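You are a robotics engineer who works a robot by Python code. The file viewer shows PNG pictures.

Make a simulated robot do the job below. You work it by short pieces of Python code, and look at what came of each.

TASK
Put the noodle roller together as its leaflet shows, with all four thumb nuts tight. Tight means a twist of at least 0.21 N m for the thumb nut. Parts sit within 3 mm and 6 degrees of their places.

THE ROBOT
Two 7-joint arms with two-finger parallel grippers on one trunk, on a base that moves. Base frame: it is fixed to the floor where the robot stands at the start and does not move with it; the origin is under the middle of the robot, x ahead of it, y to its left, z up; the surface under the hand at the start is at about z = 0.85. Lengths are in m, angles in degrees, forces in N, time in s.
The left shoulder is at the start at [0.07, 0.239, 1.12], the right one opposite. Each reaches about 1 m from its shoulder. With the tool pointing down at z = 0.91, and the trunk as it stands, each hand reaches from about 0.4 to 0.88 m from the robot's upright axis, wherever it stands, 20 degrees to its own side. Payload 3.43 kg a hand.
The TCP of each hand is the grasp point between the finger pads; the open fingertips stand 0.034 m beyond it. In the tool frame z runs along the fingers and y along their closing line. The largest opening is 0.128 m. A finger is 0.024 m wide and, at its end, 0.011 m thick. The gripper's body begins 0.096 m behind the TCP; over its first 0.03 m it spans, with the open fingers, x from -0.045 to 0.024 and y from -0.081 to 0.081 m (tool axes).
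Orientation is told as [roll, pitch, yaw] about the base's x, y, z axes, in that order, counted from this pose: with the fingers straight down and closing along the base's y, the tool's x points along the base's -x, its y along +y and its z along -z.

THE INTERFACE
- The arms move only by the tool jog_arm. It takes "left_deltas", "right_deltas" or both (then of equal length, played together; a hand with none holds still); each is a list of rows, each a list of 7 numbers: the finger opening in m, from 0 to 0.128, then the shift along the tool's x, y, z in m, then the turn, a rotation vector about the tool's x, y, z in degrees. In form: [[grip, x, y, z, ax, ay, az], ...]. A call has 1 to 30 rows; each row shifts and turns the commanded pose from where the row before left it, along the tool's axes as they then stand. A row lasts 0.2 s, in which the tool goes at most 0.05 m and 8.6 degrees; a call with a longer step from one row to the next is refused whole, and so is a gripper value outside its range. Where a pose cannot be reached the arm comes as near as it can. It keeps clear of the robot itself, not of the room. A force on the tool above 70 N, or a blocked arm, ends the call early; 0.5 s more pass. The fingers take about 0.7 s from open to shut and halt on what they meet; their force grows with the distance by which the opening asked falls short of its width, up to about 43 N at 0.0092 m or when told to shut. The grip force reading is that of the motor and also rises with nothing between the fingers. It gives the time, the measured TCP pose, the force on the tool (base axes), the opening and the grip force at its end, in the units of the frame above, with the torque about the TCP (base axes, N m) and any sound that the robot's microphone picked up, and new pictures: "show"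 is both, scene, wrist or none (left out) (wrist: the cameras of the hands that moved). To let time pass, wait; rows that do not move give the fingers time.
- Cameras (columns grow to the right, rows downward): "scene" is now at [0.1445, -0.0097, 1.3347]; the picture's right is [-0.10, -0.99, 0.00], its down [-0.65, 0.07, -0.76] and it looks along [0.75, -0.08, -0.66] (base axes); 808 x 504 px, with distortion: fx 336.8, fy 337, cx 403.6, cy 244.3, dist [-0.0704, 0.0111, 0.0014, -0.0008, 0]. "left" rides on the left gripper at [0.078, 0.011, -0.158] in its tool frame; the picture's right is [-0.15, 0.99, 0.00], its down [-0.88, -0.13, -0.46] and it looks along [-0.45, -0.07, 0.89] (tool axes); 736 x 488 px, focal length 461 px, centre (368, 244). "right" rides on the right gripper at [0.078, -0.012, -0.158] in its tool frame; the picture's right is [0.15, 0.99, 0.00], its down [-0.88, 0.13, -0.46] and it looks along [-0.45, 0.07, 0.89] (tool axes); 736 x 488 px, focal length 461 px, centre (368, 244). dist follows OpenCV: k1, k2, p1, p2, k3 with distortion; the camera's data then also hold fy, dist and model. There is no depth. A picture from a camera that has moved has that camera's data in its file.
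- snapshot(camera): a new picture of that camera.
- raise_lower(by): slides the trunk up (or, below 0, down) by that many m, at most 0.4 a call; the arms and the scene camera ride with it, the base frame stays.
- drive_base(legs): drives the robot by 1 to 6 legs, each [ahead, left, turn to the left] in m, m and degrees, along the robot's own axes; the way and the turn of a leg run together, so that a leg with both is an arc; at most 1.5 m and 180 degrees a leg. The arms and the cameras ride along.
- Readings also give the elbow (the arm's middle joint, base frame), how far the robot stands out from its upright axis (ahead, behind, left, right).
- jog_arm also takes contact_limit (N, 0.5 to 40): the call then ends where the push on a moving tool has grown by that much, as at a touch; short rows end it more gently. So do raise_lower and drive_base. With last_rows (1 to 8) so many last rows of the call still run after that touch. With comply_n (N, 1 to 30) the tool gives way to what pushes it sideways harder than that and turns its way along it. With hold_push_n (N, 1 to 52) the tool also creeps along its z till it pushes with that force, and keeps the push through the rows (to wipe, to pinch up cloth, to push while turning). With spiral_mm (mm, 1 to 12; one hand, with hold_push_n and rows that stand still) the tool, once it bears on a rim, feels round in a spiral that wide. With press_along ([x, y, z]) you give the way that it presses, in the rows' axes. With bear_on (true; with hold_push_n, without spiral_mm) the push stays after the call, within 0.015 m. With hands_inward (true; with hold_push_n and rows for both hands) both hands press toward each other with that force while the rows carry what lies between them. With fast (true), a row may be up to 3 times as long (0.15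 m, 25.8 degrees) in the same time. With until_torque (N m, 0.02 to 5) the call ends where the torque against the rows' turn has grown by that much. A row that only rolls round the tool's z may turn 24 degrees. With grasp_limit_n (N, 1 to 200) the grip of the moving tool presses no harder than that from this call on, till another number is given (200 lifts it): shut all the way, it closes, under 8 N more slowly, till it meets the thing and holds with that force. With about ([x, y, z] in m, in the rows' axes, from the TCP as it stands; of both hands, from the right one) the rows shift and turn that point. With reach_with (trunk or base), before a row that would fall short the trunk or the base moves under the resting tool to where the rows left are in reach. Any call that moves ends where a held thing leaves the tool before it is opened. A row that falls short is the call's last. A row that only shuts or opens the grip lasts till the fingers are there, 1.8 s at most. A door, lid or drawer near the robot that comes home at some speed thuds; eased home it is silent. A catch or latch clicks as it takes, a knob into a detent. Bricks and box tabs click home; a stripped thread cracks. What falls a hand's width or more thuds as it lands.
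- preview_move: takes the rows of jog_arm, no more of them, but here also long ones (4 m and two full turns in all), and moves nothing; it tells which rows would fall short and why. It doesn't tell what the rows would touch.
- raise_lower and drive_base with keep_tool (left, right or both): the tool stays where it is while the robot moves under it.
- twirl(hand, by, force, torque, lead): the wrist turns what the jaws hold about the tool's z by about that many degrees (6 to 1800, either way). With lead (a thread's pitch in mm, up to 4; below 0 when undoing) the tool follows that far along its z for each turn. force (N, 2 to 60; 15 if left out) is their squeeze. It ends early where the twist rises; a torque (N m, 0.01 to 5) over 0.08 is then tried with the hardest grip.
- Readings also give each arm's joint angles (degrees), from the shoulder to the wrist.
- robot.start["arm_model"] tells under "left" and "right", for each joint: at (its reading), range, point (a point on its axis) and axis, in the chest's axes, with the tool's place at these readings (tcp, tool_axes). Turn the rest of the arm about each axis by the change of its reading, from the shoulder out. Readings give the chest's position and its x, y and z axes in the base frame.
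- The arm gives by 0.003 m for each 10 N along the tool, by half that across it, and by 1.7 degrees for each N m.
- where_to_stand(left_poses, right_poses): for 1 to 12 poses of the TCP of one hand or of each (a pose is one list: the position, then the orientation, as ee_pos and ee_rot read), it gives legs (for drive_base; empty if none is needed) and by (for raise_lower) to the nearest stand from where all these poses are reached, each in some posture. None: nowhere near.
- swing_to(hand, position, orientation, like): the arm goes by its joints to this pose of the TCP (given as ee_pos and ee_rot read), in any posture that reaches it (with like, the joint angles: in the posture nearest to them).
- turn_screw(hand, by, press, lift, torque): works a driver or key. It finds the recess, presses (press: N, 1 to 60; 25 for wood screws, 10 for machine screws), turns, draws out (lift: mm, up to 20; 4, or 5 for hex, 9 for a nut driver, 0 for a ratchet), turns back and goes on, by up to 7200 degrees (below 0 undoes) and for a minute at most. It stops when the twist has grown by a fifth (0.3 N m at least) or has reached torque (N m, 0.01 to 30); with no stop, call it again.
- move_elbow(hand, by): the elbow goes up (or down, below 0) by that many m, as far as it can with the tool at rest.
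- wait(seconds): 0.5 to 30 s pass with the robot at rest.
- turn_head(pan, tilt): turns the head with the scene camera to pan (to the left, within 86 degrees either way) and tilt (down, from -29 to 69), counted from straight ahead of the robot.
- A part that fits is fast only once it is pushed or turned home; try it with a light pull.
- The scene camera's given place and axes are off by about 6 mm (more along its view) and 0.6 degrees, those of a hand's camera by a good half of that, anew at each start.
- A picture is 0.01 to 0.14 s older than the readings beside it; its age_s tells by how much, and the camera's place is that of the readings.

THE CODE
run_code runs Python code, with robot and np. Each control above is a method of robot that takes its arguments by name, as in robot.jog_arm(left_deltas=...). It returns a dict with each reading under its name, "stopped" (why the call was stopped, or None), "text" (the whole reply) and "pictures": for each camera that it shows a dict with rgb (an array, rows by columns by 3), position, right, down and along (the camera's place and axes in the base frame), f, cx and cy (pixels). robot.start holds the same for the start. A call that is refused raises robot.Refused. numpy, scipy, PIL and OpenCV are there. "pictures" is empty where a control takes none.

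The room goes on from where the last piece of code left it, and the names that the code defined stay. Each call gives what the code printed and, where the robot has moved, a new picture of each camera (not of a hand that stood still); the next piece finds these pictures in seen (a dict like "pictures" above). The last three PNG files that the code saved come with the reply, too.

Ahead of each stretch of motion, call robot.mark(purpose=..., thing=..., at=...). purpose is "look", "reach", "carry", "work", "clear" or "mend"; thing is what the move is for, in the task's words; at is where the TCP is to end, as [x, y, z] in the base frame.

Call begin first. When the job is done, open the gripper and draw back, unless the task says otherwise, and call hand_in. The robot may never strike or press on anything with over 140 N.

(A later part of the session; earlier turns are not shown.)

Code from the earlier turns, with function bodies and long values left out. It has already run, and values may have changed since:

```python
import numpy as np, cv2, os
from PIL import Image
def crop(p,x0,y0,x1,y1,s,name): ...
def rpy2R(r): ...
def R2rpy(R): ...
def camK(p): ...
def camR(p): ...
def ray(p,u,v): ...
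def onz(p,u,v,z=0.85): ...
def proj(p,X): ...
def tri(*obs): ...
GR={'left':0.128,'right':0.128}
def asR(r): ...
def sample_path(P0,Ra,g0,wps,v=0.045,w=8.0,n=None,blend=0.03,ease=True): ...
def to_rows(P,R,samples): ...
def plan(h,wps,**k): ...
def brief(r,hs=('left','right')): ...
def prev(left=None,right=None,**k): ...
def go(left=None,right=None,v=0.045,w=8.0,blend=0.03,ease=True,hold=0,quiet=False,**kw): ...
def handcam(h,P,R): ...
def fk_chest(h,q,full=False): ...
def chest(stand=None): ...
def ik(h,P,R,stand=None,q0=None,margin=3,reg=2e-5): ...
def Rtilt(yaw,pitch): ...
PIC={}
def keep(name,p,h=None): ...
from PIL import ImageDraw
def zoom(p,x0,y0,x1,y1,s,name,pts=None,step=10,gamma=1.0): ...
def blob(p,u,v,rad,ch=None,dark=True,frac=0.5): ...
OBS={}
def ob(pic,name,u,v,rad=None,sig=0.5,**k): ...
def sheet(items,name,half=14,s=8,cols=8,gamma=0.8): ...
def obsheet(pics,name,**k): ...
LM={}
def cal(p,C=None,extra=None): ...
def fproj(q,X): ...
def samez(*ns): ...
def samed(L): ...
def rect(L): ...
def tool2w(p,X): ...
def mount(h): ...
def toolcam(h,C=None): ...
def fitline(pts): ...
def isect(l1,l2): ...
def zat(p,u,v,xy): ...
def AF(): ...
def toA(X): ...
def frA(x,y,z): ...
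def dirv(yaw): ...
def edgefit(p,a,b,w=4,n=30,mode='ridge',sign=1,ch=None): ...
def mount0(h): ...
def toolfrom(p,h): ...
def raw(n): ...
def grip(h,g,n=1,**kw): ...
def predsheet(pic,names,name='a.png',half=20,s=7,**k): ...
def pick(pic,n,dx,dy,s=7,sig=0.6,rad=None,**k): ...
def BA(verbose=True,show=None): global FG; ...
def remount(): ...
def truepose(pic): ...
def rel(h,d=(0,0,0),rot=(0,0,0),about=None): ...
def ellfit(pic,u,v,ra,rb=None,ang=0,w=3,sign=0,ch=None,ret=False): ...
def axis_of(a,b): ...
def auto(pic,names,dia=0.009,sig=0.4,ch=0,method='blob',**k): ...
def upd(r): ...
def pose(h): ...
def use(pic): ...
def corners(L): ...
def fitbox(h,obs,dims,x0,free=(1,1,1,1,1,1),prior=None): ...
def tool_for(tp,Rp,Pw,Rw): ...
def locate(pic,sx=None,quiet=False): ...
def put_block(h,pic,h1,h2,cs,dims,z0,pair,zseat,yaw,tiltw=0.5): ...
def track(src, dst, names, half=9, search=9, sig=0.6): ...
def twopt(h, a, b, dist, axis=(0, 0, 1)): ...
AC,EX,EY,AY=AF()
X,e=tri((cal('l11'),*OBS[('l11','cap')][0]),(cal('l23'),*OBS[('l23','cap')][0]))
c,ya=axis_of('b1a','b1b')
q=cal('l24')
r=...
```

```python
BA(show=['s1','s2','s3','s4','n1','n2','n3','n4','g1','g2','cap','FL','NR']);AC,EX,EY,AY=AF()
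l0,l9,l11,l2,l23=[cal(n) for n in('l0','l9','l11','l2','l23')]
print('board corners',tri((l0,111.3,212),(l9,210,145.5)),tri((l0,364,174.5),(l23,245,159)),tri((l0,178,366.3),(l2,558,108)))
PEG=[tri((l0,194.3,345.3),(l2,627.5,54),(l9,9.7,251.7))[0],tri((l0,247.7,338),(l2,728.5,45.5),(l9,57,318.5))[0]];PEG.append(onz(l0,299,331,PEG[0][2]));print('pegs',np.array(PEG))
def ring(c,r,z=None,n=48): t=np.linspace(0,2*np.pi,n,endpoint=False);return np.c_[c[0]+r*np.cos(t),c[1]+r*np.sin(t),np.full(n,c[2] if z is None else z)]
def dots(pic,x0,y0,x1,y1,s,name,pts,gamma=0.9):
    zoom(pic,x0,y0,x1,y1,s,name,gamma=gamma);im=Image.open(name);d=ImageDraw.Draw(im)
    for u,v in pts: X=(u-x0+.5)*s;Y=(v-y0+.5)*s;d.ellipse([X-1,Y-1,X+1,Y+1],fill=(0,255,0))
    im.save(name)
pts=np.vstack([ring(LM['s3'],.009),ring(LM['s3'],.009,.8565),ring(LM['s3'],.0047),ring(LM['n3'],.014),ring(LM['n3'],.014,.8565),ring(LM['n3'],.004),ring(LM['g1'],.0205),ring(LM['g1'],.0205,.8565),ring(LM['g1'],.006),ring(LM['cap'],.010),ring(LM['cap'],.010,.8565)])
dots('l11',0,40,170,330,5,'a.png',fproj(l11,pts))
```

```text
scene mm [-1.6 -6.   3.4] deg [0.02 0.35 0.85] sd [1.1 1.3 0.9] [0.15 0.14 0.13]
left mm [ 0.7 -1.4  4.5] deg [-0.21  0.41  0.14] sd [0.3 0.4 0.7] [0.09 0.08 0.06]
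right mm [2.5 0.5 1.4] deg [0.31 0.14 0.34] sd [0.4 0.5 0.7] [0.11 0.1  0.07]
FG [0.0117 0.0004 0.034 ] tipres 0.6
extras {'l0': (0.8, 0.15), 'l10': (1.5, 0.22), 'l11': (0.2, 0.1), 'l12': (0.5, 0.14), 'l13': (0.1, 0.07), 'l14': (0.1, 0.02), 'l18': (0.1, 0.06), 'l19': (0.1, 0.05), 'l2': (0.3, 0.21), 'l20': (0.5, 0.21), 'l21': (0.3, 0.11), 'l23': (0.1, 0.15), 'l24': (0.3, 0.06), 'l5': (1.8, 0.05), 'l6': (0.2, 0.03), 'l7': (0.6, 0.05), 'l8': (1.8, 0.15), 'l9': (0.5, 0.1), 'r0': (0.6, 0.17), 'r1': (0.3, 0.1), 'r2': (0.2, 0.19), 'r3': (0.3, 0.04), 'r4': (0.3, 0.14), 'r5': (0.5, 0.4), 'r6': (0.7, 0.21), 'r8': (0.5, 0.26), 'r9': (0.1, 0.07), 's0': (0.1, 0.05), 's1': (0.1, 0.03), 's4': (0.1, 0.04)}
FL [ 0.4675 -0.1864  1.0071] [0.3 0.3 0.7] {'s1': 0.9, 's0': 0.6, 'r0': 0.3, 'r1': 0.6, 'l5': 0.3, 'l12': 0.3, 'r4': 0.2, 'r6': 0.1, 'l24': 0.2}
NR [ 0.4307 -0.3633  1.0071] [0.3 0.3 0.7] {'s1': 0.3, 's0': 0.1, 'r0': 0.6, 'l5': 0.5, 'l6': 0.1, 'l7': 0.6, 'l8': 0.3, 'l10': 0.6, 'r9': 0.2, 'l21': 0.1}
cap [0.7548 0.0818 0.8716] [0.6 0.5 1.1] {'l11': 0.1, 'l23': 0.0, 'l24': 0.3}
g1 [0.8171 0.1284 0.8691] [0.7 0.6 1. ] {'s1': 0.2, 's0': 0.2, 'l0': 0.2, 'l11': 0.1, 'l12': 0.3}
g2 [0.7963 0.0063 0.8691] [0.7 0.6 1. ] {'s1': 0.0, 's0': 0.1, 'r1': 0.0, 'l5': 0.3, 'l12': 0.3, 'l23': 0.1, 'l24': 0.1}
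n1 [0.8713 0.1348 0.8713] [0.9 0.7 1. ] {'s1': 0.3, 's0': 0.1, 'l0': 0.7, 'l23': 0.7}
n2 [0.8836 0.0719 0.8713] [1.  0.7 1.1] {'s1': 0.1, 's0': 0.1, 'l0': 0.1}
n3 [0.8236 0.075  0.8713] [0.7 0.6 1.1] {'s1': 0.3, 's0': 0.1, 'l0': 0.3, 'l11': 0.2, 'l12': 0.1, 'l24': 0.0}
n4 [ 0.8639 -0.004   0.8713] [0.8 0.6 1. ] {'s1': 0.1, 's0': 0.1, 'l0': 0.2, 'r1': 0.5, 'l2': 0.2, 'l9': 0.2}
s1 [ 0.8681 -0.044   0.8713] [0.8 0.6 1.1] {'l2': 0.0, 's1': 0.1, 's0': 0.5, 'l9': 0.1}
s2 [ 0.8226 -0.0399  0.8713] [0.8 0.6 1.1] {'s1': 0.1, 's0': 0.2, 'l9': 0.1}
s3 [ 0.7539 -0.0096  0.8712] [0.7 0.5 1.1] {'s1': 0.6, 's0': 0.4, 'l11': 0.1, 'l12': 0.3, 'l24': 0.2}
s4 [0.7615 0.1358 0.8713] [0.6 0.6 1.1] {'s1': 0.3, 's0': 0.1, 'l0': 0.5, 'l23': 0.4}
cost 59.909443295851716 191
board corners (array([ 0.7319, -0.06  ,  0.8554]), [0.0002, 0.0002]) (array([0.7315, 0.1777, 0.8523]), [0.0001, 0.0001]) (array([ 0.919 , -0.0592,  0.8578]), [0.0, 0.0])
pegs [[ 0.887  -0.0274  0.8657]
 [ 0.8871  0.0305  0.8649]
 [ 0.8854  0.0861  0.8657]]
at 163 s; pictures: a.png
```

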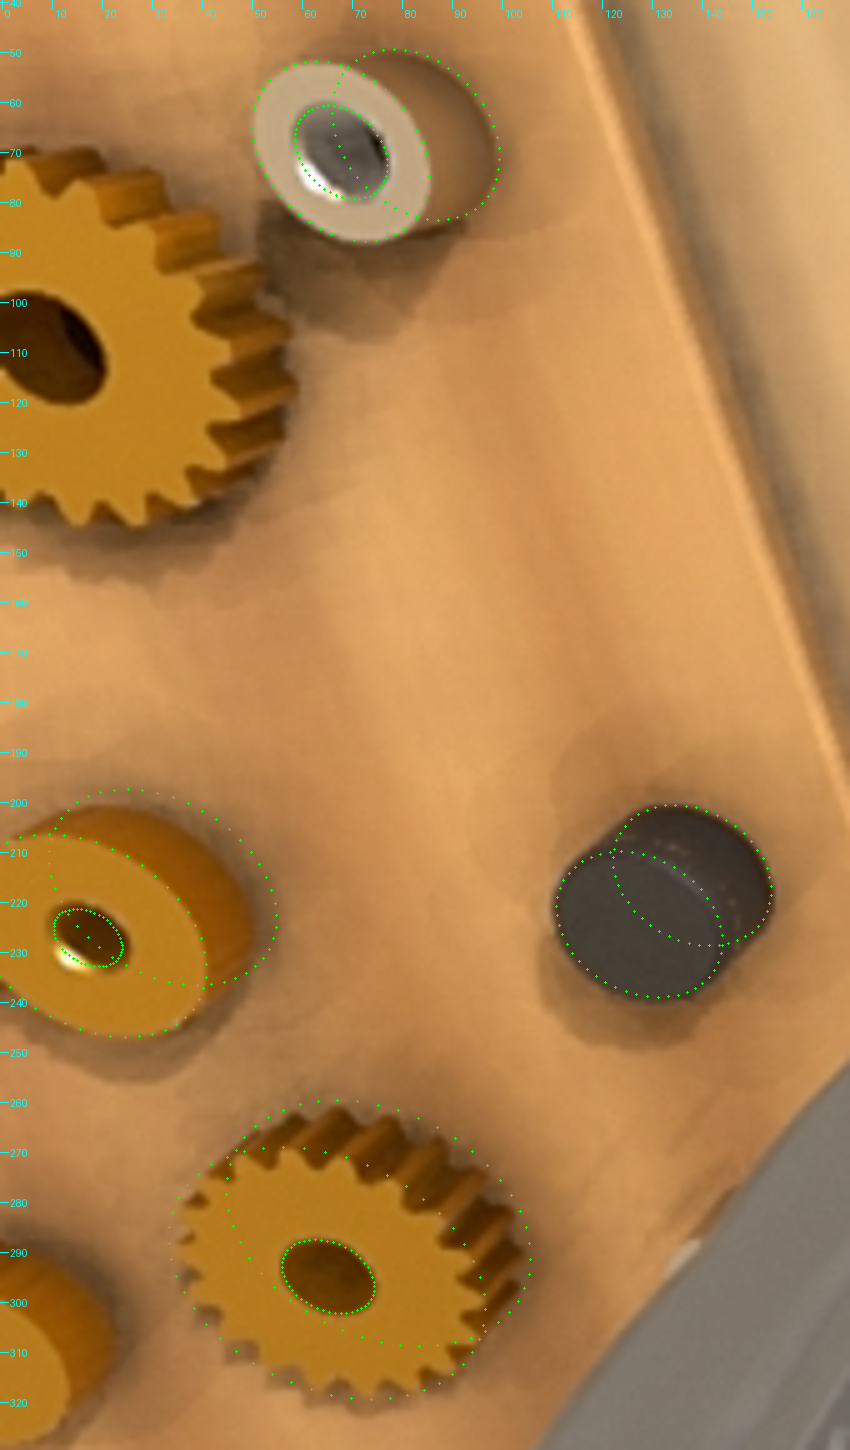

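```python
P,R=pose('left');c=LM['s3']
robot.mark(purpose='clear',thing='black bearing cap',at=list(P+[0,0,0.06]))
r=grip('left',0.098)
wl=[(P+[0,0,0.062],R),([0.70,-0.035,1.03],[0,0,35],0.04),([c[0],c[1],0.945],[0,0,20],0.030)]
rr=prev(left=wl)
robot.mark(purpose='reach',thing='spacer',at=[c[0],c[1],0.895])
r=go(left=wl)
```

```text
t 163.2 stopped: None
  left [0.4384, -0.1863, 1.0017] [0.0, 0.0, 96.6] F [-0.1, 0.3, 0.8] T [-0.02, -0.02, 0.03] open 0.0979 gf 0.1 q [106.3, 17.1, -98.9, 135.8, -81.9, 76.1, 43.4]
   left_mean force : [1.01, -0.31, -0.02]
   right_mean force : [-0.56, 0.11, 0.18]
   left joints allow a turn about the tool's z of : [210.0, -130.0]
every row is in reach
t 166.8 stopped: None
  left [0.7532, -0.0083, 0.9461] [-0.1, 0.0, 20.1] F [-0.8, 0.4, 0.5] T [-0.02, 0.01, 0.0] open 0.0299 gf 0.0 q [92.3, 42.7, -96.4, 96.0, -89.0, 84.7, -96.6]
   left joints allow a turn about the tool's z of : [70.0, -270.0]
at 167 s; pictures: scene, left
```

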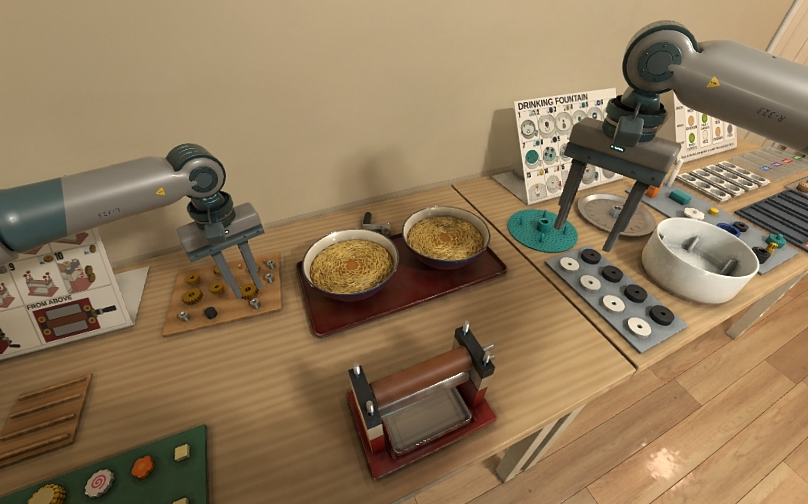

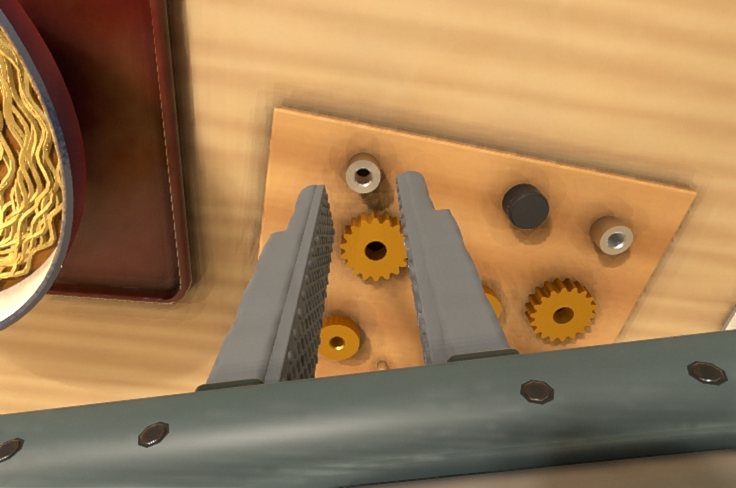

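```python
def circfit(q,pts_list,search=6):
    lab=cv2.cvtColor(q['rgb'],cv2.COLOR_RGB2LAB).astype(np.float32);lab=cv2.GaussianBlur(lab,(0,0),0.7)
    gx=cv2.Sobel(lab,cv2.CV_32F,1,0,ksize=3)/8;gy=cv2.Sobel(lab,cv2.CV_32F,0,1,ksize=3)/8
    U=[];N=[]
    for uv in pts_list:
        t=np.roll(uv,-1,0)-np.roll(uv,1,0);n=np.c_[t[:,1],-t[:,0]];U.append(uv);N.append(n/np.linalg.norm(n,axis=1)[:,None])
    U=np.vstack(U);N=np.vstack(N)
    def score(D):
        X=(U[None,:,0]+D[:,0:1]).astype(np.float32);Y=(U[None,:,1]+D[:,1:2]).astype(np.float32)
        g=cv2.remap(gx,X,Y,cv2.INTER_CUBIC)*N[None,:,0:1]+cv2.remap(gy,X,Y,cv2.INTER_CUBIC)*N[None,:,1:2]
        return np.sqrt(np.linalg.norm(g*[1,1.5,1.5],axis=2)).mean(1)
    g=np.arange(-search,search+.01,.5);D=np.array([(a,b) for a in g for b in g]);s=score(D);d=D[np.argmax(s)]
    g=np.arange(-.6,.61,.1);D2=d+np.array([(a,b) for a in g for b in g]);s2=score(D2)
    return D2[np.argmax(s2)],float(s2.max()/np.median(s))
RAD={'s':[.009,.0047],'n':[.014],'g':[.006],'c':[.010],'F':[.003],'N':[.003]}
def circ(pic,names,search=6,sig=0.4,minq=1.35):
    q=cal(pic);out={}
    for n in names:
        c=fproj(q,LM[n])[0]
        if not(8<c[0]<728 and 8<c[1]<370): continue
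        d,s=circfit(q,[fproj(q,ring(LM[n],r)) for r in RAD[n[0]]],search);out[n]=(d.round(1).tolist(),round(s,2))
        if s>minq: OBS[(pic,n)]=(c+d,sig)
    return out
NP=[25]
def shot(h='left'):
    NP[0]+=1;n=h[0]+str(NP[0]);keep(n,robot.snapshot(camera=h)['pictures'][h],h);return n
n=shot();print(circ(n,['s3','s4','g1','g2','cap','n4']));locate(n)
def take_small(n,name,yaw,zt,g,lo,hi,post,thing,yaw2,zend):
    use(n);c=LM[name]
    r=go(left=[([c[0],c[1],zt],[0,0,yaw])],v=0.02)
    r=grip('left',g,n=2)
    if not lo<r['left_opening']<hi: print('odd opening');return
    P,R=pose('left');T=LM[post];Pe=np.array([T[0],T[1],T[2]+0.040+(zt-0.857)])
    d=(Pe-P)*[1,1,0];d/=np.linalg.norm(d)
    wl=[(P+[0,0,0.05],R),(P+d*0.16+[0,0,Pe[2]-P[2]],[0,0,(yaw+yaw2)/2]),(Pe,[0,0,yaw2])]
    rr=robot.preview_move(left_deltas=plan('left',wl)[:30]);print(rr['text'])
    robot.mark(purpose='carry',thing=thing,at=[T[0],T[1],zend])
    r=go(left=wl)
    m=shot();q=cal(m);zoom(m,300,140,440,260,9,'a.png',pts=fproj(q,T),gamma=0.9)
    predsheet(m,['FL','NL','FR','NR','kFL','kNL','kFR','kNR'],'b.png',half=14,s=11,cols=4,gamma=0.9);print(m);return m
m=take_small(n,'s3',20,0.895,0.011,0.014,0.02,'FR','spacer',20,1.018)
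```

```text
{'s3': ([0.1, 1.0], 2.04), 's4': ([-1.0, 2.5], 1.81), 'g1': ([-0.7, 1.2], 2.84), 'g2': ([-0.3, 1.0], 3.05), 'cap': ([0.7, 2.4], 1.7), 'n4': ([-0.3, 0.2], 1.7)}
l26 extra [-0.1 -0.5 -0.5] [ 0.    0.03 -0.29] {'s3': 0.3, 's4': 0.6, 'g1': 0.5, 'g2': 0.2, 'cap': 1.1, 'n4': 0.4}
seen pose [ 0.7527 -0.009   0.9455] [-0.11  0.01 20.2 ]
t 168.0 stopped: None
  left [0.7541, -0.0086, 0.8942] [0.0, 0.1, 20.1] F [1.0, 0.4, -0.3] T [-0.02, -0.02, -0.03] open 0.0299 gf 0.0 q [88.8, 42.1, -99.0, 94.8, -91.9, 80.2, -96.7]
   left joints allow a turn about the tool's z of : [70.0, -270.0]
t 168.8 stopped: None
  left [0.7541, -0.0087, 0.8941] [0.0, 0.1, 20.1] F [0.3, -0.1, -0.4] T [0.02, 0.0, 0.02] open 0.0159 gf 22.4 q [88.8, 42.0, -99.0, 94.8, -91.8, 80.2, -96.7]
   left_mean force : [-0.06, -0.29, 0.22]
   right_mean force : [-0.06, 0.01, 0.07]
   left joints allow a turn about the tool's z of : [70.0, -270.0]
every row is in reach
t 172.2 stopped: None
  left [0.4871, -0.3549, 1.0829] [0.0, 0.1, 20.2] F [-0.3, -0.7, 0.3] T [-0.03, 0.0, 0.02] open 0.0159 gf 23.1 q [107.0, -0.1, -88.8, 103.2, -73.3, 87.2, -46.5]
   left joints allow a turn about the tool's z of : [120.0, -250.0]
l27
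at 172 s; pictures: scene, left, a.png, b.png
```

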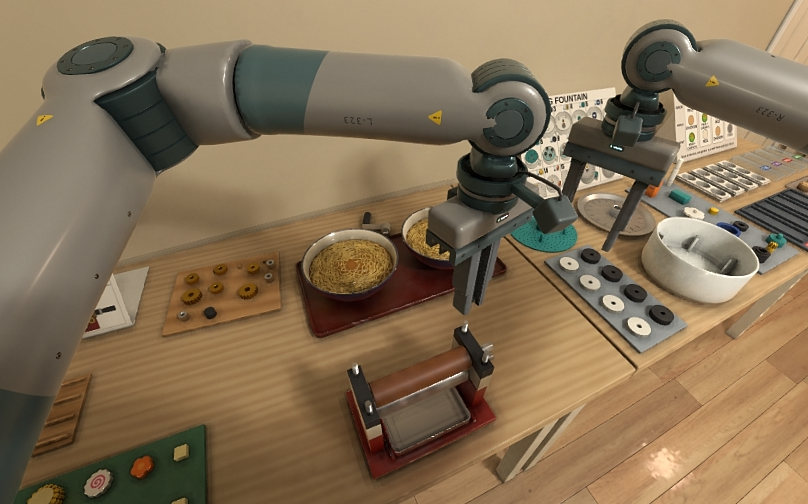

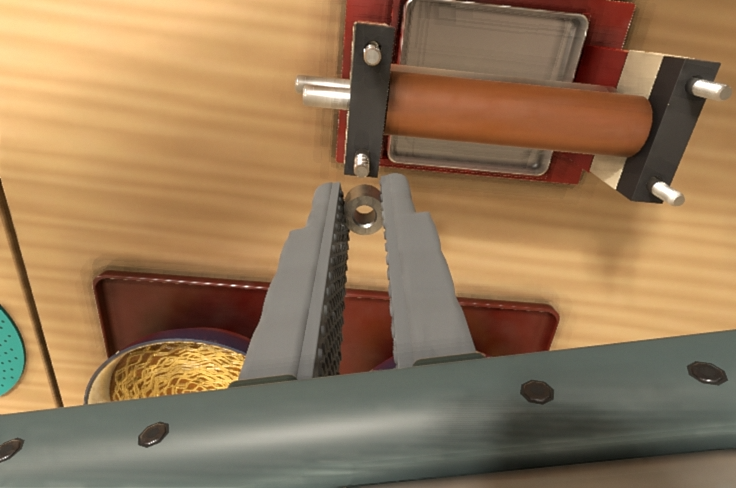

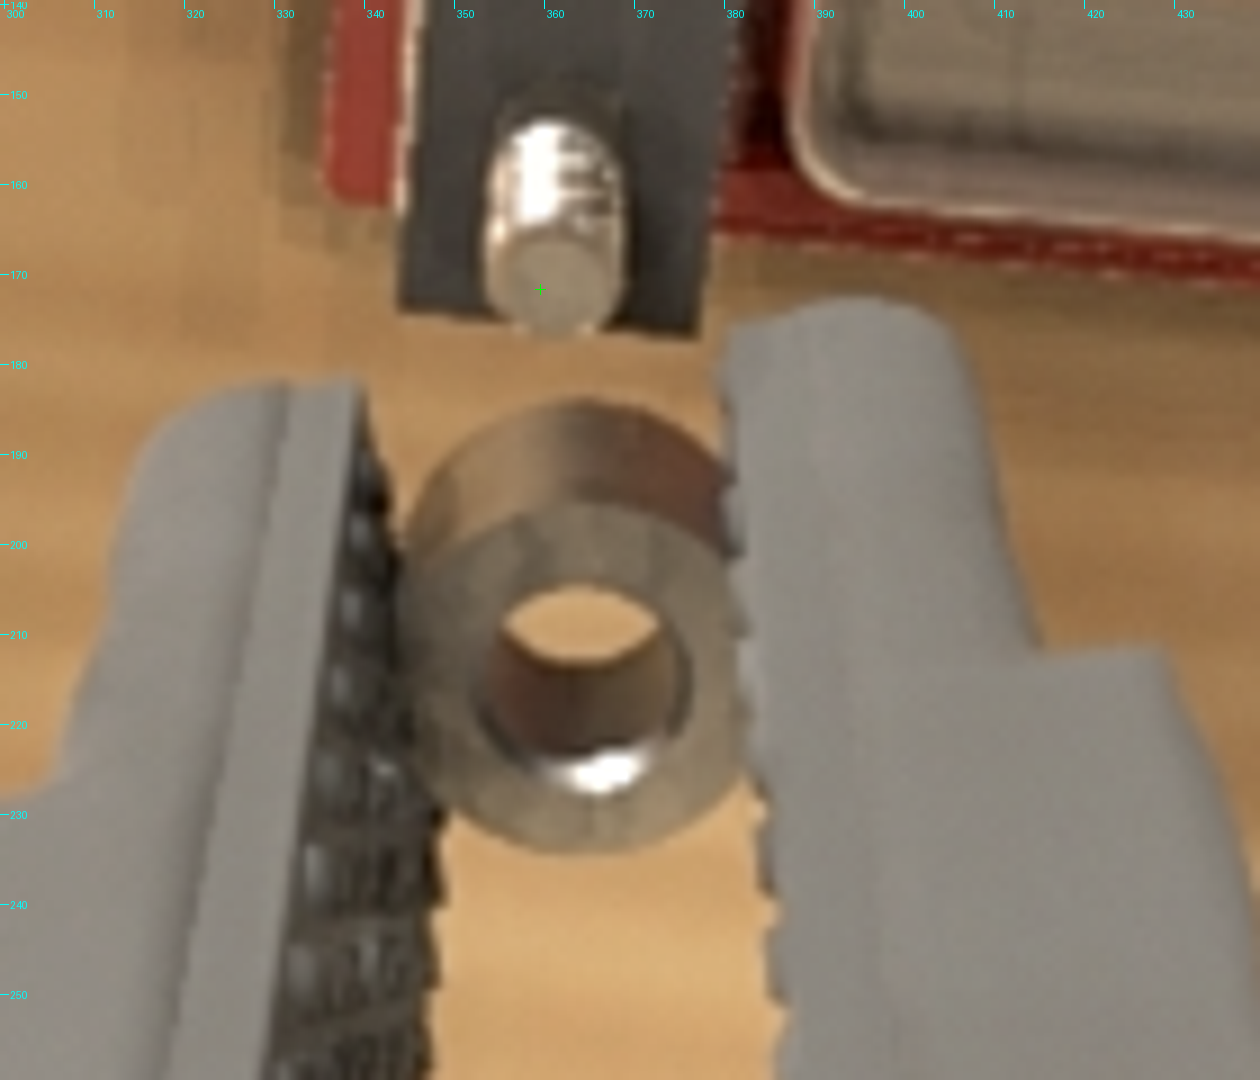

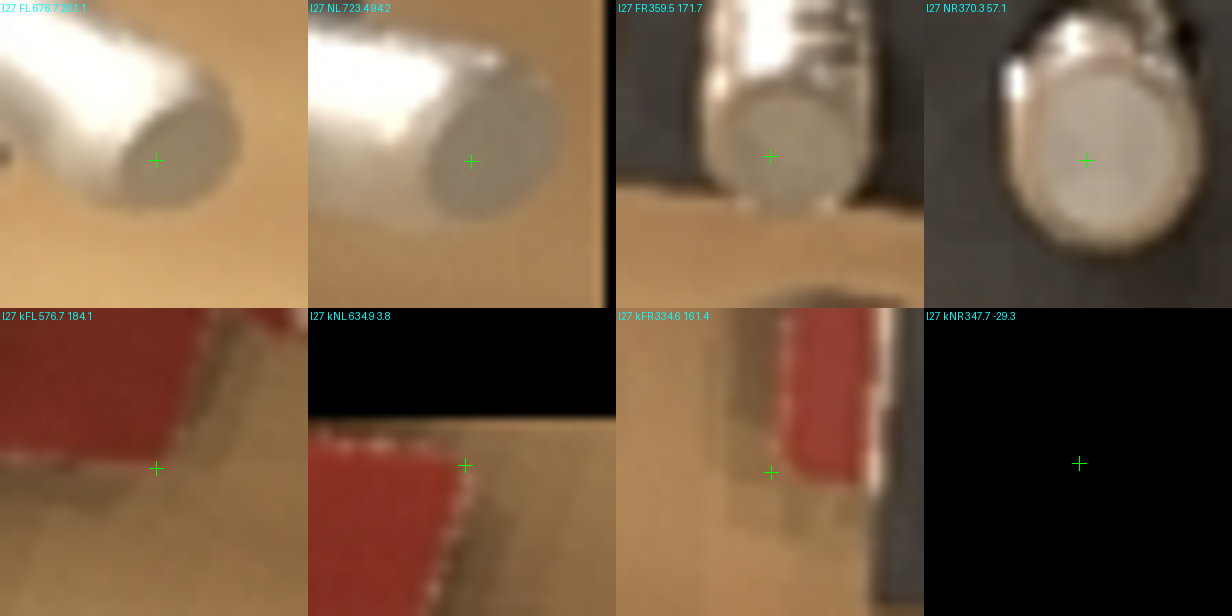

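```python
man={n:fproj(cal(m),LM[n])[0]+np.array([dx,dy])/11 for n,dx,dy in [('FL',23,-7),('NL',22,-12),('FR',15,-4),('NR',19,-12),('kFL',10,-4),('kNL',10,-12),('kFR',10,10)]}
print(circ(m,['FL','NL','FR','NR'],search=4));print({n:(OBS[(m,n)][0]-man[n]).round(1) for n in man if (m,n) in OBS})
for n in man: OBS[(m,n)]=(man[n],0.4 if n[0]!='k' else 0.8)
def inhand(pic,radii,z,search=10):
    h=PIC[pic]['cam'];tc=toolcam(h);tc['rgb']=PIC[pic]['rgb'];c=np.array([0,0,z])
    for s_ in(search,2):
        d,s=circfit(tc,[fproj(tc,ring(c,r)) for r in radii],s_);u=fproj(tc,c)[0]+d;c=onz(tc,u[0],u[1],z)
    print('in hand',(c*1e3).round(2),u.round(1),round(s,2));return c
def put_small(m,c,hgt,post,zseat,yaw,lim=6):
    locate(m);use(m);T=LM[post];tb=c+[0,0,hgt]
    P,R=tool_for(tb,np.eye(3),T+[0,0,0.004],[0,0,yaw]);print('aim',P,'seat at',zseat+tb[2])
    r=go(left=[(P,R)],v=0.015)
    r=go(left=[rel('left',[0,0,zseat-0.004-(T[2]+0.004)])],v=0.004,contact_limit=lim,ease=False);return r
c=inhand(m,[.009,.0047],0.023)
r=put_small(m,c,0.014,'FR',0.9802,20)
```

```text
{'FL': ([2.1, -0.4], 1.77), 'NL': ([1.7, -1.7], 1.51), 'FR': ([4.2, -3.6], 1.47), 'NR': ([3.1, 0.5], 1.33)}
{'FL': array([0. , 0.2]), 'NL': array([-0.3, -0.6]), 'FR': array([ 2.8, -3.2])}
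in hand [-0.32 -0.64 23.  ] [362.9 214.9] 1.15
l27 extra [-0.6  0.3  0.3] [ 0.03 -0.05  0.05] {'FL': 0.2, 'NL': 0.1, 'FR': 0.2, 'NR': 0.4, 'kFL': 0.3, 'kNL': 0.5, 'kFR': 1.1}
seen pose [ 0.4866 -0.3552  1.0838] [-0.06  0.02 20.1 ]
aim [ 0.4857 -0.3567  1.048 ] seat at 1.0171999999999999
t 173.5 stopped: None
  left [0.4848, -0.3585, 1.0484] [0.1, 0.1, 20.1] F [-1.5, 0.6, 0.5] T [-0.03, -0.02, 0.0] open 0.0159 gf 22.3 q [104.2, -0.8, -91.2, 104.2, -76.7, 85.1, -45.4]
   left joints allow a turn about the tool's z of : [120.0, -250.0]
t 175.6 stopped: stopped in row 8 (left hand): the force on the tool changed by as much as was asked; the commanded pose now lies on the row's line, as far along as the tool got
  left [0.4847, -0.3582, 1.025] [0.6, -0.3, 19.7] F [2.6, 4.7, -2.1] T [0.14, -0.06, 0.0] open 0.0159 gf 22.6 q [103.5, -1.5, -93.6, 104.3, -77.7, 83.7, -45.5]
   left joints allow a turn about the tool's z of : [120.0, -240.0]
   stopped in row 8 (left hand) : the force on the tool changed by as much as was asked; the commanded pose now lies on the row's line, as far along as the tool got
at 176 s; pictures: scene, left
```

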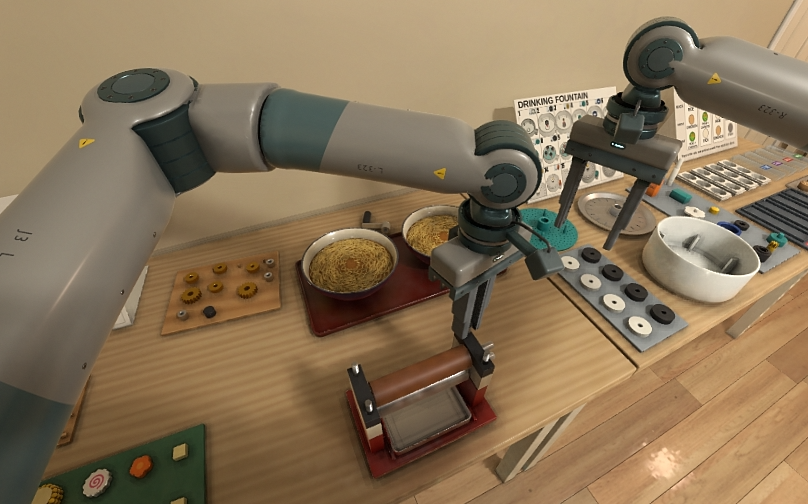

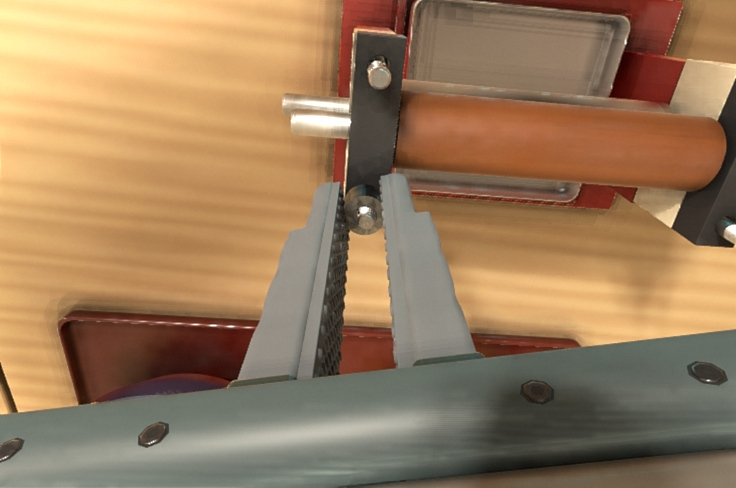

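```python
r=go(left=[rel('left',[0.0006,0.0012,-0.001]),rel('left',[0.0006,0.0012,-0.012])],v=0.003,blend=0.0005,contact_limit=8,ease=False)
```

```text
t 177.3 stopped: stopped in row 5 (left hand): the force on the tool changed by as much as was asked; the commanded pose now lies on the row's line, as far along as the tool got
  left [0.4862, -0.357, 1.0194] [0.5, -0.1, 19.5] F [0.0, 1.3, -0.2] T [0.0, 0.04, -0.02] open 0.0159 gf 22.7 q [102.9, -1.1, -93.8, 104.7, -78.4, 83.1, -45.5]
   left joints allow a turn about the tool's z of : [120.0, -240.0]
   stopped in row 5 (left hand) : the force on the tool changed by as much as was asked; the commanded pose now lies on the row's line, as far along as the tool got
at 177 s; pictures: scene, left
```

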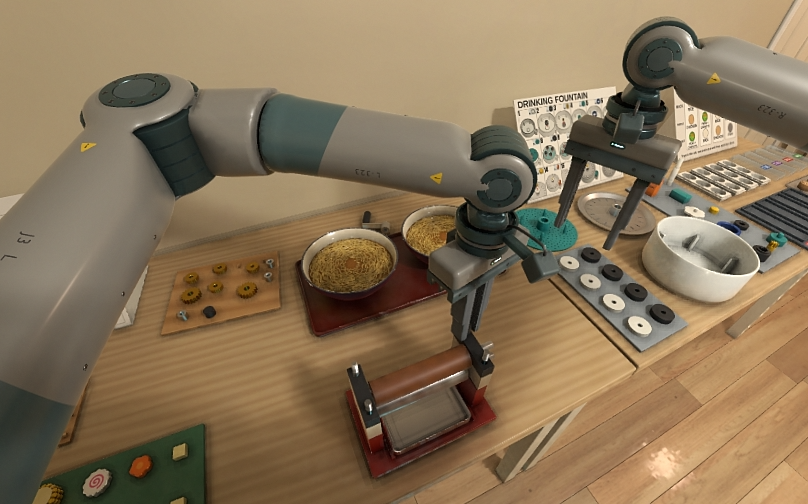

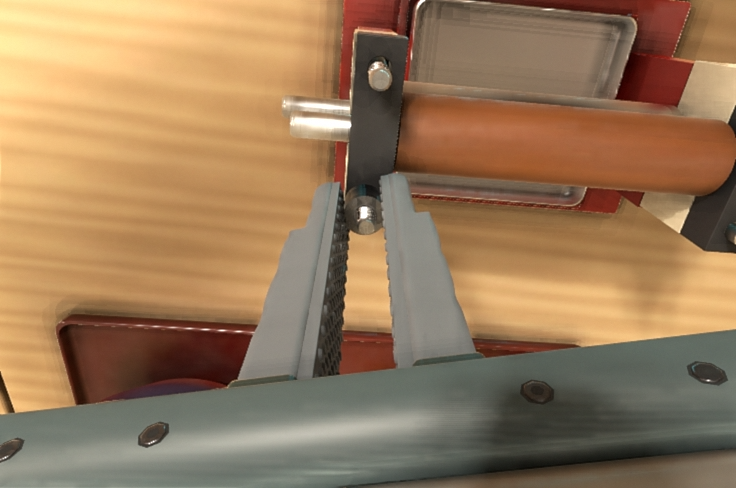

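```python
def leave_and_hover(thing_done,name,thing,yaw,gopen,zh=0.945,rel_open=None,up=0.04):
    P,R=pose('left');c=LM[name]
    robot.mark(purpose='clear',thing=thing_done,at=list(P+[0,0,up]))
    if rel_open: r=upd(robot.jog_arm(left_deltas=[[rel_open,0,0,0,0,0,0]]));GR['left']=rel_open
    Ph=np.array([c[0],c[1],zh]);d=(Ph-P)*[1,1,0];L=np.linalg.norm(d);d/=L
    y0=R2rpy(R)[2];ym=y0+((yaw-y0+180)%360-180)*0.75
    wl=[(P+[0,0,up],R),(P+d*0.13+[0,0,up+0.005],[0,0,y0+((yaw-y0+180)%360-180)*0.3]),(Ph+[0,0,0.045],[0,0,yaw],gopen),(Ph,[0,0,yaw],gopen)]
    robot.mark(purpose='reach',thing=thing,at=[c[0],c[1],0.895])
    r=go(left=wl);n=shot();return n
def take_small(n,name,yaw,zt,g,lo,hi,post,thing,yaw2,zend,gap=0.040):
    use(n);c=LM[name]
    r=go(left=[([c[0],c[1],zt],[0,0,yaw])],v=0.02)
    r=grip('left',g,n=2)
    if not lo<r['left_opening']<hi: print('odd opening');return
    P,R=pose('left');T=LM[post];Pe=np.array([T[0],T[1],T[2]+gap+(zt-0.857)]);ZG[0]=P[2]
    d=(Pe-P)*[1,1,0];d/=np.linalg.norm(d)
    wl=[(P+[0,0,0.05],R),(P+d*0.17+[0,0,Pe[2]+0.02-P[2]],[0,0,(yaw+yaw2)/2]),(Pe+[0,0,0.025],[0,0,yaw2]),(Pe,[0,0,yaw2])]
    robot.mark(purpose='carry',thing=thing,at=[T[0],T[1],zend])
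    r=go(left=wl)
    m=shot();q=cal(m);zoom(m,300,140,440,260,7,'a.png',pts=fproj(q,T),gamma=0.9)
    predsheet(m,['FL','NL','FR','NR','kFL','kNL','kFR','kNR'],'b.png',half=14,s=11,cols=4,gamma=0.9);print(m);return m
ZG=[0]
n=leave_and_hover('spacer','s2','spacer',20,0.030,rel_open=0.030)
o=circ(n,['s2','s4','g1','g2','cap']);print(o);locate(n)
if o['s2'][1]>1.35: m=take_small(n,'s2',20,0.895,0.011,0.014,0.02,'NR','spacer',20,1.018)
```

```text
t 181.2 stopped: None
  left [0.8261, -0.0364, 0.9411] [-0.3, 0.2, 20.1] F [-0.3, 0.6, -0.1] T [0.01, 0.0, 0.0] open 0.0301 gf 0.0 q [92.2, 33.8, -97.1, 77.5, -86.9, 84.3, -106.3]
   left joints allow a turn about the tool's z of : [60.0, -280.0]
{'s2': ([1.3, -1.8], 2.02), 'g1': ([2.4, -0.9], 2.77), 'g2': ([1.8, -1.4], 2.68), 'cap': ([3.7, -1.5], 1.85)}
l28 extra [-0.1 -0.   0.6] [-0.18 -0.13 -0.15] {'s2': 0.2, 'g1': 0.2, 'g2': 0.2, 'cap': 0.5}
seen pose [ 0.8243 -0.0368  0.9428] [-0.44 -0.07 20.08]
t 182.6 stopped: None
  left [0.8216, -0.0395, 0.8966] [-0.2, 0.1, 20.1] F [0.1, 0.3, 0.1] T [0.01, 0.0, 0.04] open 0.0301 gf 0.0 q [88.7, 33.4, -98.4, 77.4, -89.0, 80.5, -105.6]
   left joints allow a turn about the tool's z of : [60.0, -280.0]
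t 183.4 stopped: None
  left [0.8217, -0.0399, 0.8967] [-0.2, 0.2, 20.1] F [-1.1, 0.5, 0.5] T [0.02, -0.02, -0.04] open 0.0169 gf 24.6 q [88.8, 33.3, -98.6, 77.3, -88.9, 80.5, -105.6]
   left_mean force : [0.11, 0.4, -0.04]
   right_mean force : [-0.13, -0.35, 0.07]
   left joints allow a turn about the tool's z of : [60.0, -280.0]
t 187.2 stopped: None
  left [0.4312, -0.3625, 1.0824] [0.4, -0.1, 20.2] F [-0.1, 0.1, 0.1] T [-0.01, 0.01, -0.01] open 0.0169 gf 24.7 q [110.9, -4.1, -89.5, 107.3, -70.4, 83.2, -39.3]
   left joints allow a turn about the tool's z of : [130.0, -230.0]
l29
at 187 s; pictures: scene, left, a.png, b.png
```

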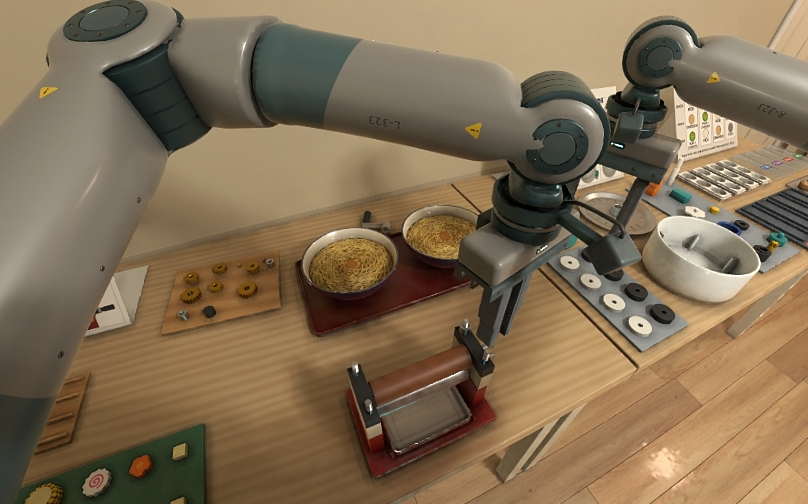

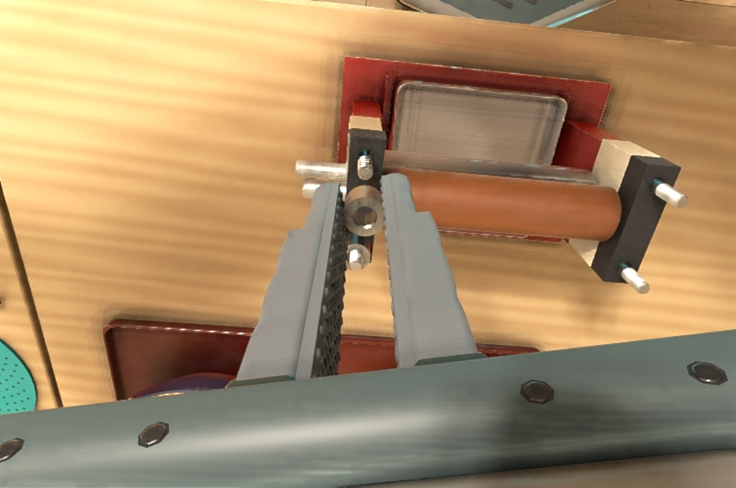

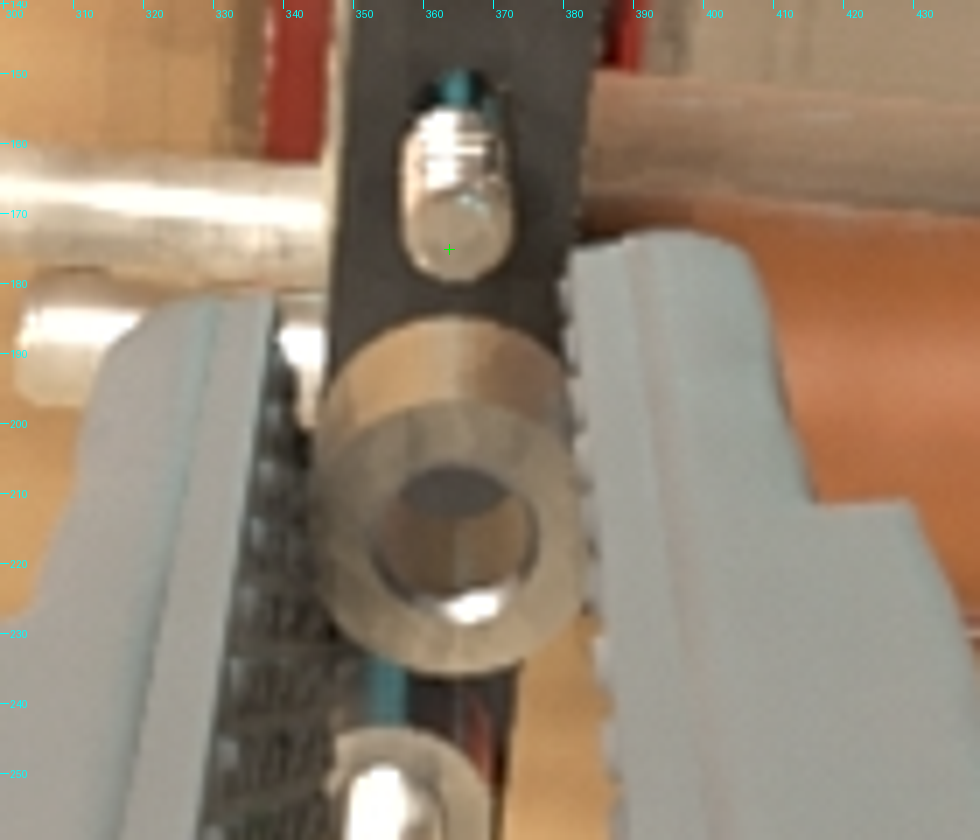

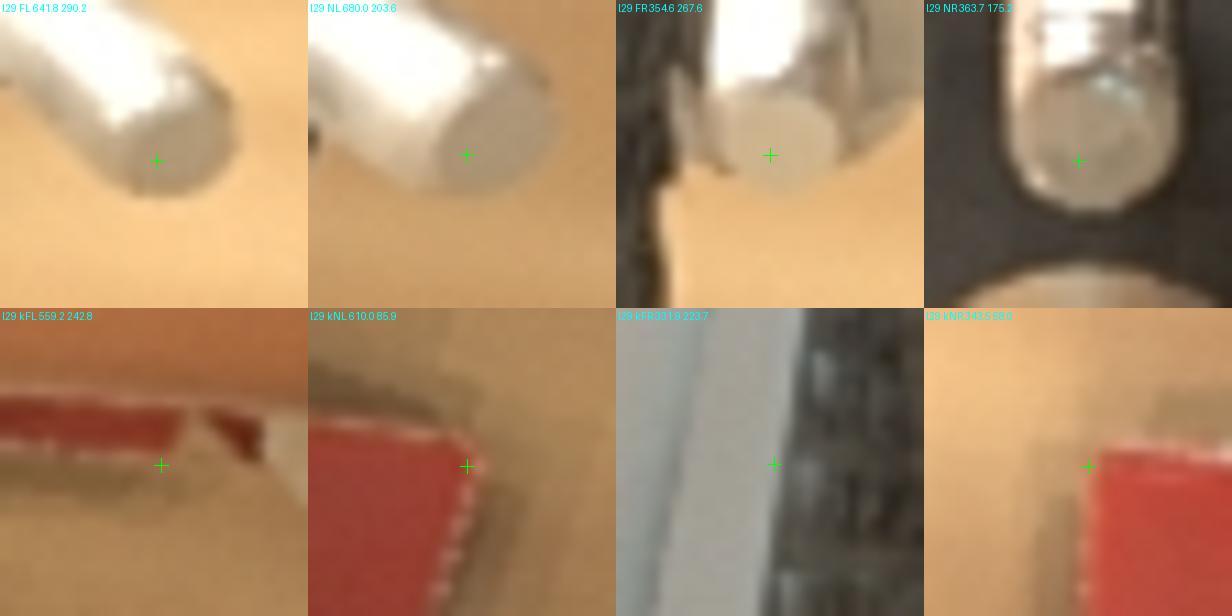

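```python
def picks(m,lst):
    for n,dx,dy in lst: pick(m,n,dx,dy,s=11,sig=0.4 if n[0]!='k' else 0.8)
def held(u,v,z,h='left'):
    c=onz(toolcam(h),u,v,z);print('in hand',(c*1e3).round(2));return c
picks(m,[('FL',18,-11),('NL',26,-10),('FR',9,-13),('NR',8,-11),('kFL',11,-8),('kNL',18,-22),('kNR',8,-22)])
r=put_small(m,held(364.3,216.3,0.025),0.014,'NR',0.9802,20,lim=8)
```

```text
in hand [-1.91 -0.27 25.  ]
l29 extra [-0.  -0.1  0.6] [-0.15 -0.11 -0.02] {'FL': 0.2, 'NL': 0.3, 'FR': 0.2, 'NR': 0.3, 'kFL': 0.4, 'kNL': 0.4, 'kNR': 0.4}
seen pose [ 0.4303 -0.3638  1.0824] [ 0.21 -0.21 20.13]
aim [ 0.4288 -0.3637  1.0501] seat at 1.0191999999999999
t 188.4 stopped: None
  left [0.4289, -0.365, 1.0506] [0.0, 0.2, 20.1] F [-0.3, 0.0, 0.9] T [0.01, 0.0, 0.03] open 0.0169 gf 24.5 q [108.3, -4.5, -91.9, 108.9, -73.8, 80.9, -37.9]
   left joints allow a turn about the tool's z of : [130.0, -230.0]
t 190.9 stopped: stopped in row 9 (left hand): the force on the tool changed by as much as was asked; the commanded pose now lies on the row's line, as far along as the tool got
  left [0.4288, -0.364, 1.0197] [0.0, 0.2, 20.1] F [0.1, 0.0, 0.3] T [0.01, -0.03, -0.01] open 0.0169 gf 24.6 q [105.9, -4.9, -94.4, 109.8, -76.9, 79.3, -36.8]
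   left joints allow a turn about the tool's z of : [130.0, -230.0]
   stopped in row 9 (left hand) : the force on the tool changed by as much as was asked; the commanded pose now lies on the row's line, as far along as the tool got
at 191 s; pictures: scene, left
```

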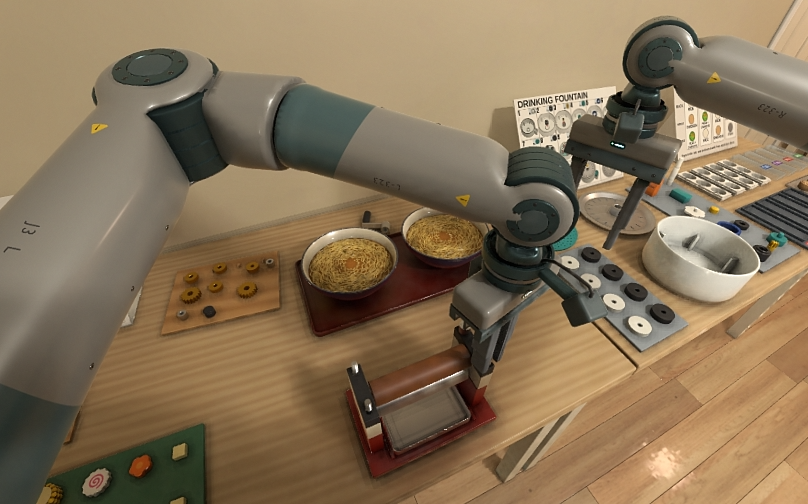

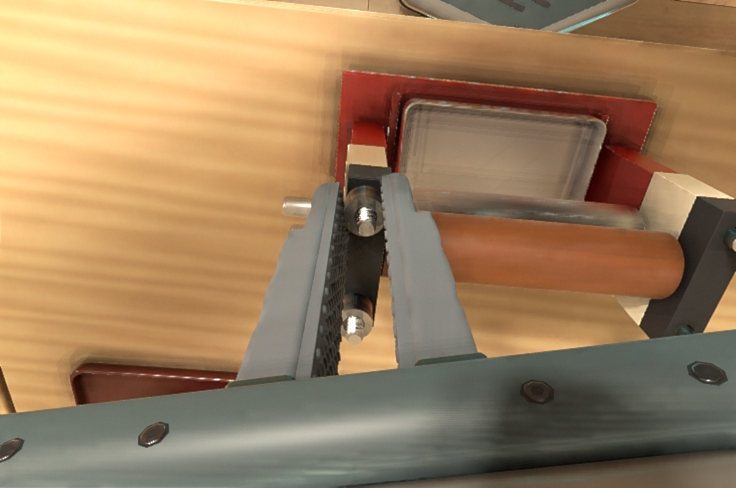

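```python
n=leave_and_hover('spacer','s1','spacer',70,0.029,rel_open=0.030)
o=circ(n,['s1','n4','n2','g1','g2','cap']);print(o);locate(n);zoom(n,200,100,560,380,3,'c.png')
if o['s1'][1]>1.35: m=take_small(n,'s1',70,0.895,0.011,0.014,0.02,'FL','spacer',70,1.018)
```

```text
t 195.2 stopped: None
  left [0.8688, -0.0417, 0.9463] [-0.1, -0.2, 69.8] F [-0.8, -0.2, 0.1] T [0.01, 0.01, 0.0] open 0.03 gf 0.1 q [94.7, 28.0, -102.4, 64.7, -82.1, 82.3, -64.2]
   left joints allow a turn about the tool's z of : [100.0, -240.0]
{'s1': ([-0.8, 0.9], 2.01), 'n4': ([-1.1, 1.1], 1.58), 'n2': ([-1.3, 0.8], 1.43), 'g1': ([-1.7, -2.9], 1.68), 'g2': ([-1.3, 1.7], 2.94), 'cap': ([-1.4, 2.4], 2.15)}
l30 extra [ 0.2 -0.6 -0.4] [-0.02  0.09 -0.17] {'s1': 0.1, 'n4': 0.1, 'n2': 0.0, 'g1': 4.0, 'g2': 0.3, 'cap': 0.9}
seen pose [ 0.8676 -0.0437  0.9466] [-0.16 -0.23 69.92]
t 196.5 stopped: None
  left [0.8691, -0.0454, 0.8948] [-0.1, 0.4, 69.8] F [0.6, 0.8, 0.2] T [0.01, 0.0, 0.01] open 0.03 gf 0.2 q [91.4, 27.1, -104.7, 63.1, -82.2, 77.7, -65.0]
   left joints allow a turn about the tool's z of : [100.0, -240.0]
t 197.5 stopped: None
  left [0.8672, -0.0452, 0.8942] [0.1, 0.3, 69.9] F [-0.4, -0.1, 0.1] T [-0.01, 0.01, -0.01] open 0.0157 gf 22.0 q [91.4, 27.2, -104.7, 63.2, -82.2, 77.7, -65.0]
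   left_mean force : [-0.01, 0.12, 0.31]
   right_mean force : [0.25, 0.21, -0.05]
   left joints allow a turn about the tool's z of : [100.0, -240.0]
t 200.9 stopped: None
  left [0.4702, -0.1893, 1.085] [-0.1, 0.0, 70.1] F [-0.1, 0.5, 0.0] T [-0.01, 0.0, 0.01] open 0.0157 gf 22.0 q [116.2, 20.5, -95.2, 128.5, -68.1, 78.4, 5.0]
   left joints allow a turn about the tool's z of : [180.0, -230.0]
l31
at 201 s; pictures: scene, left, c.png, a.png, b.png
```

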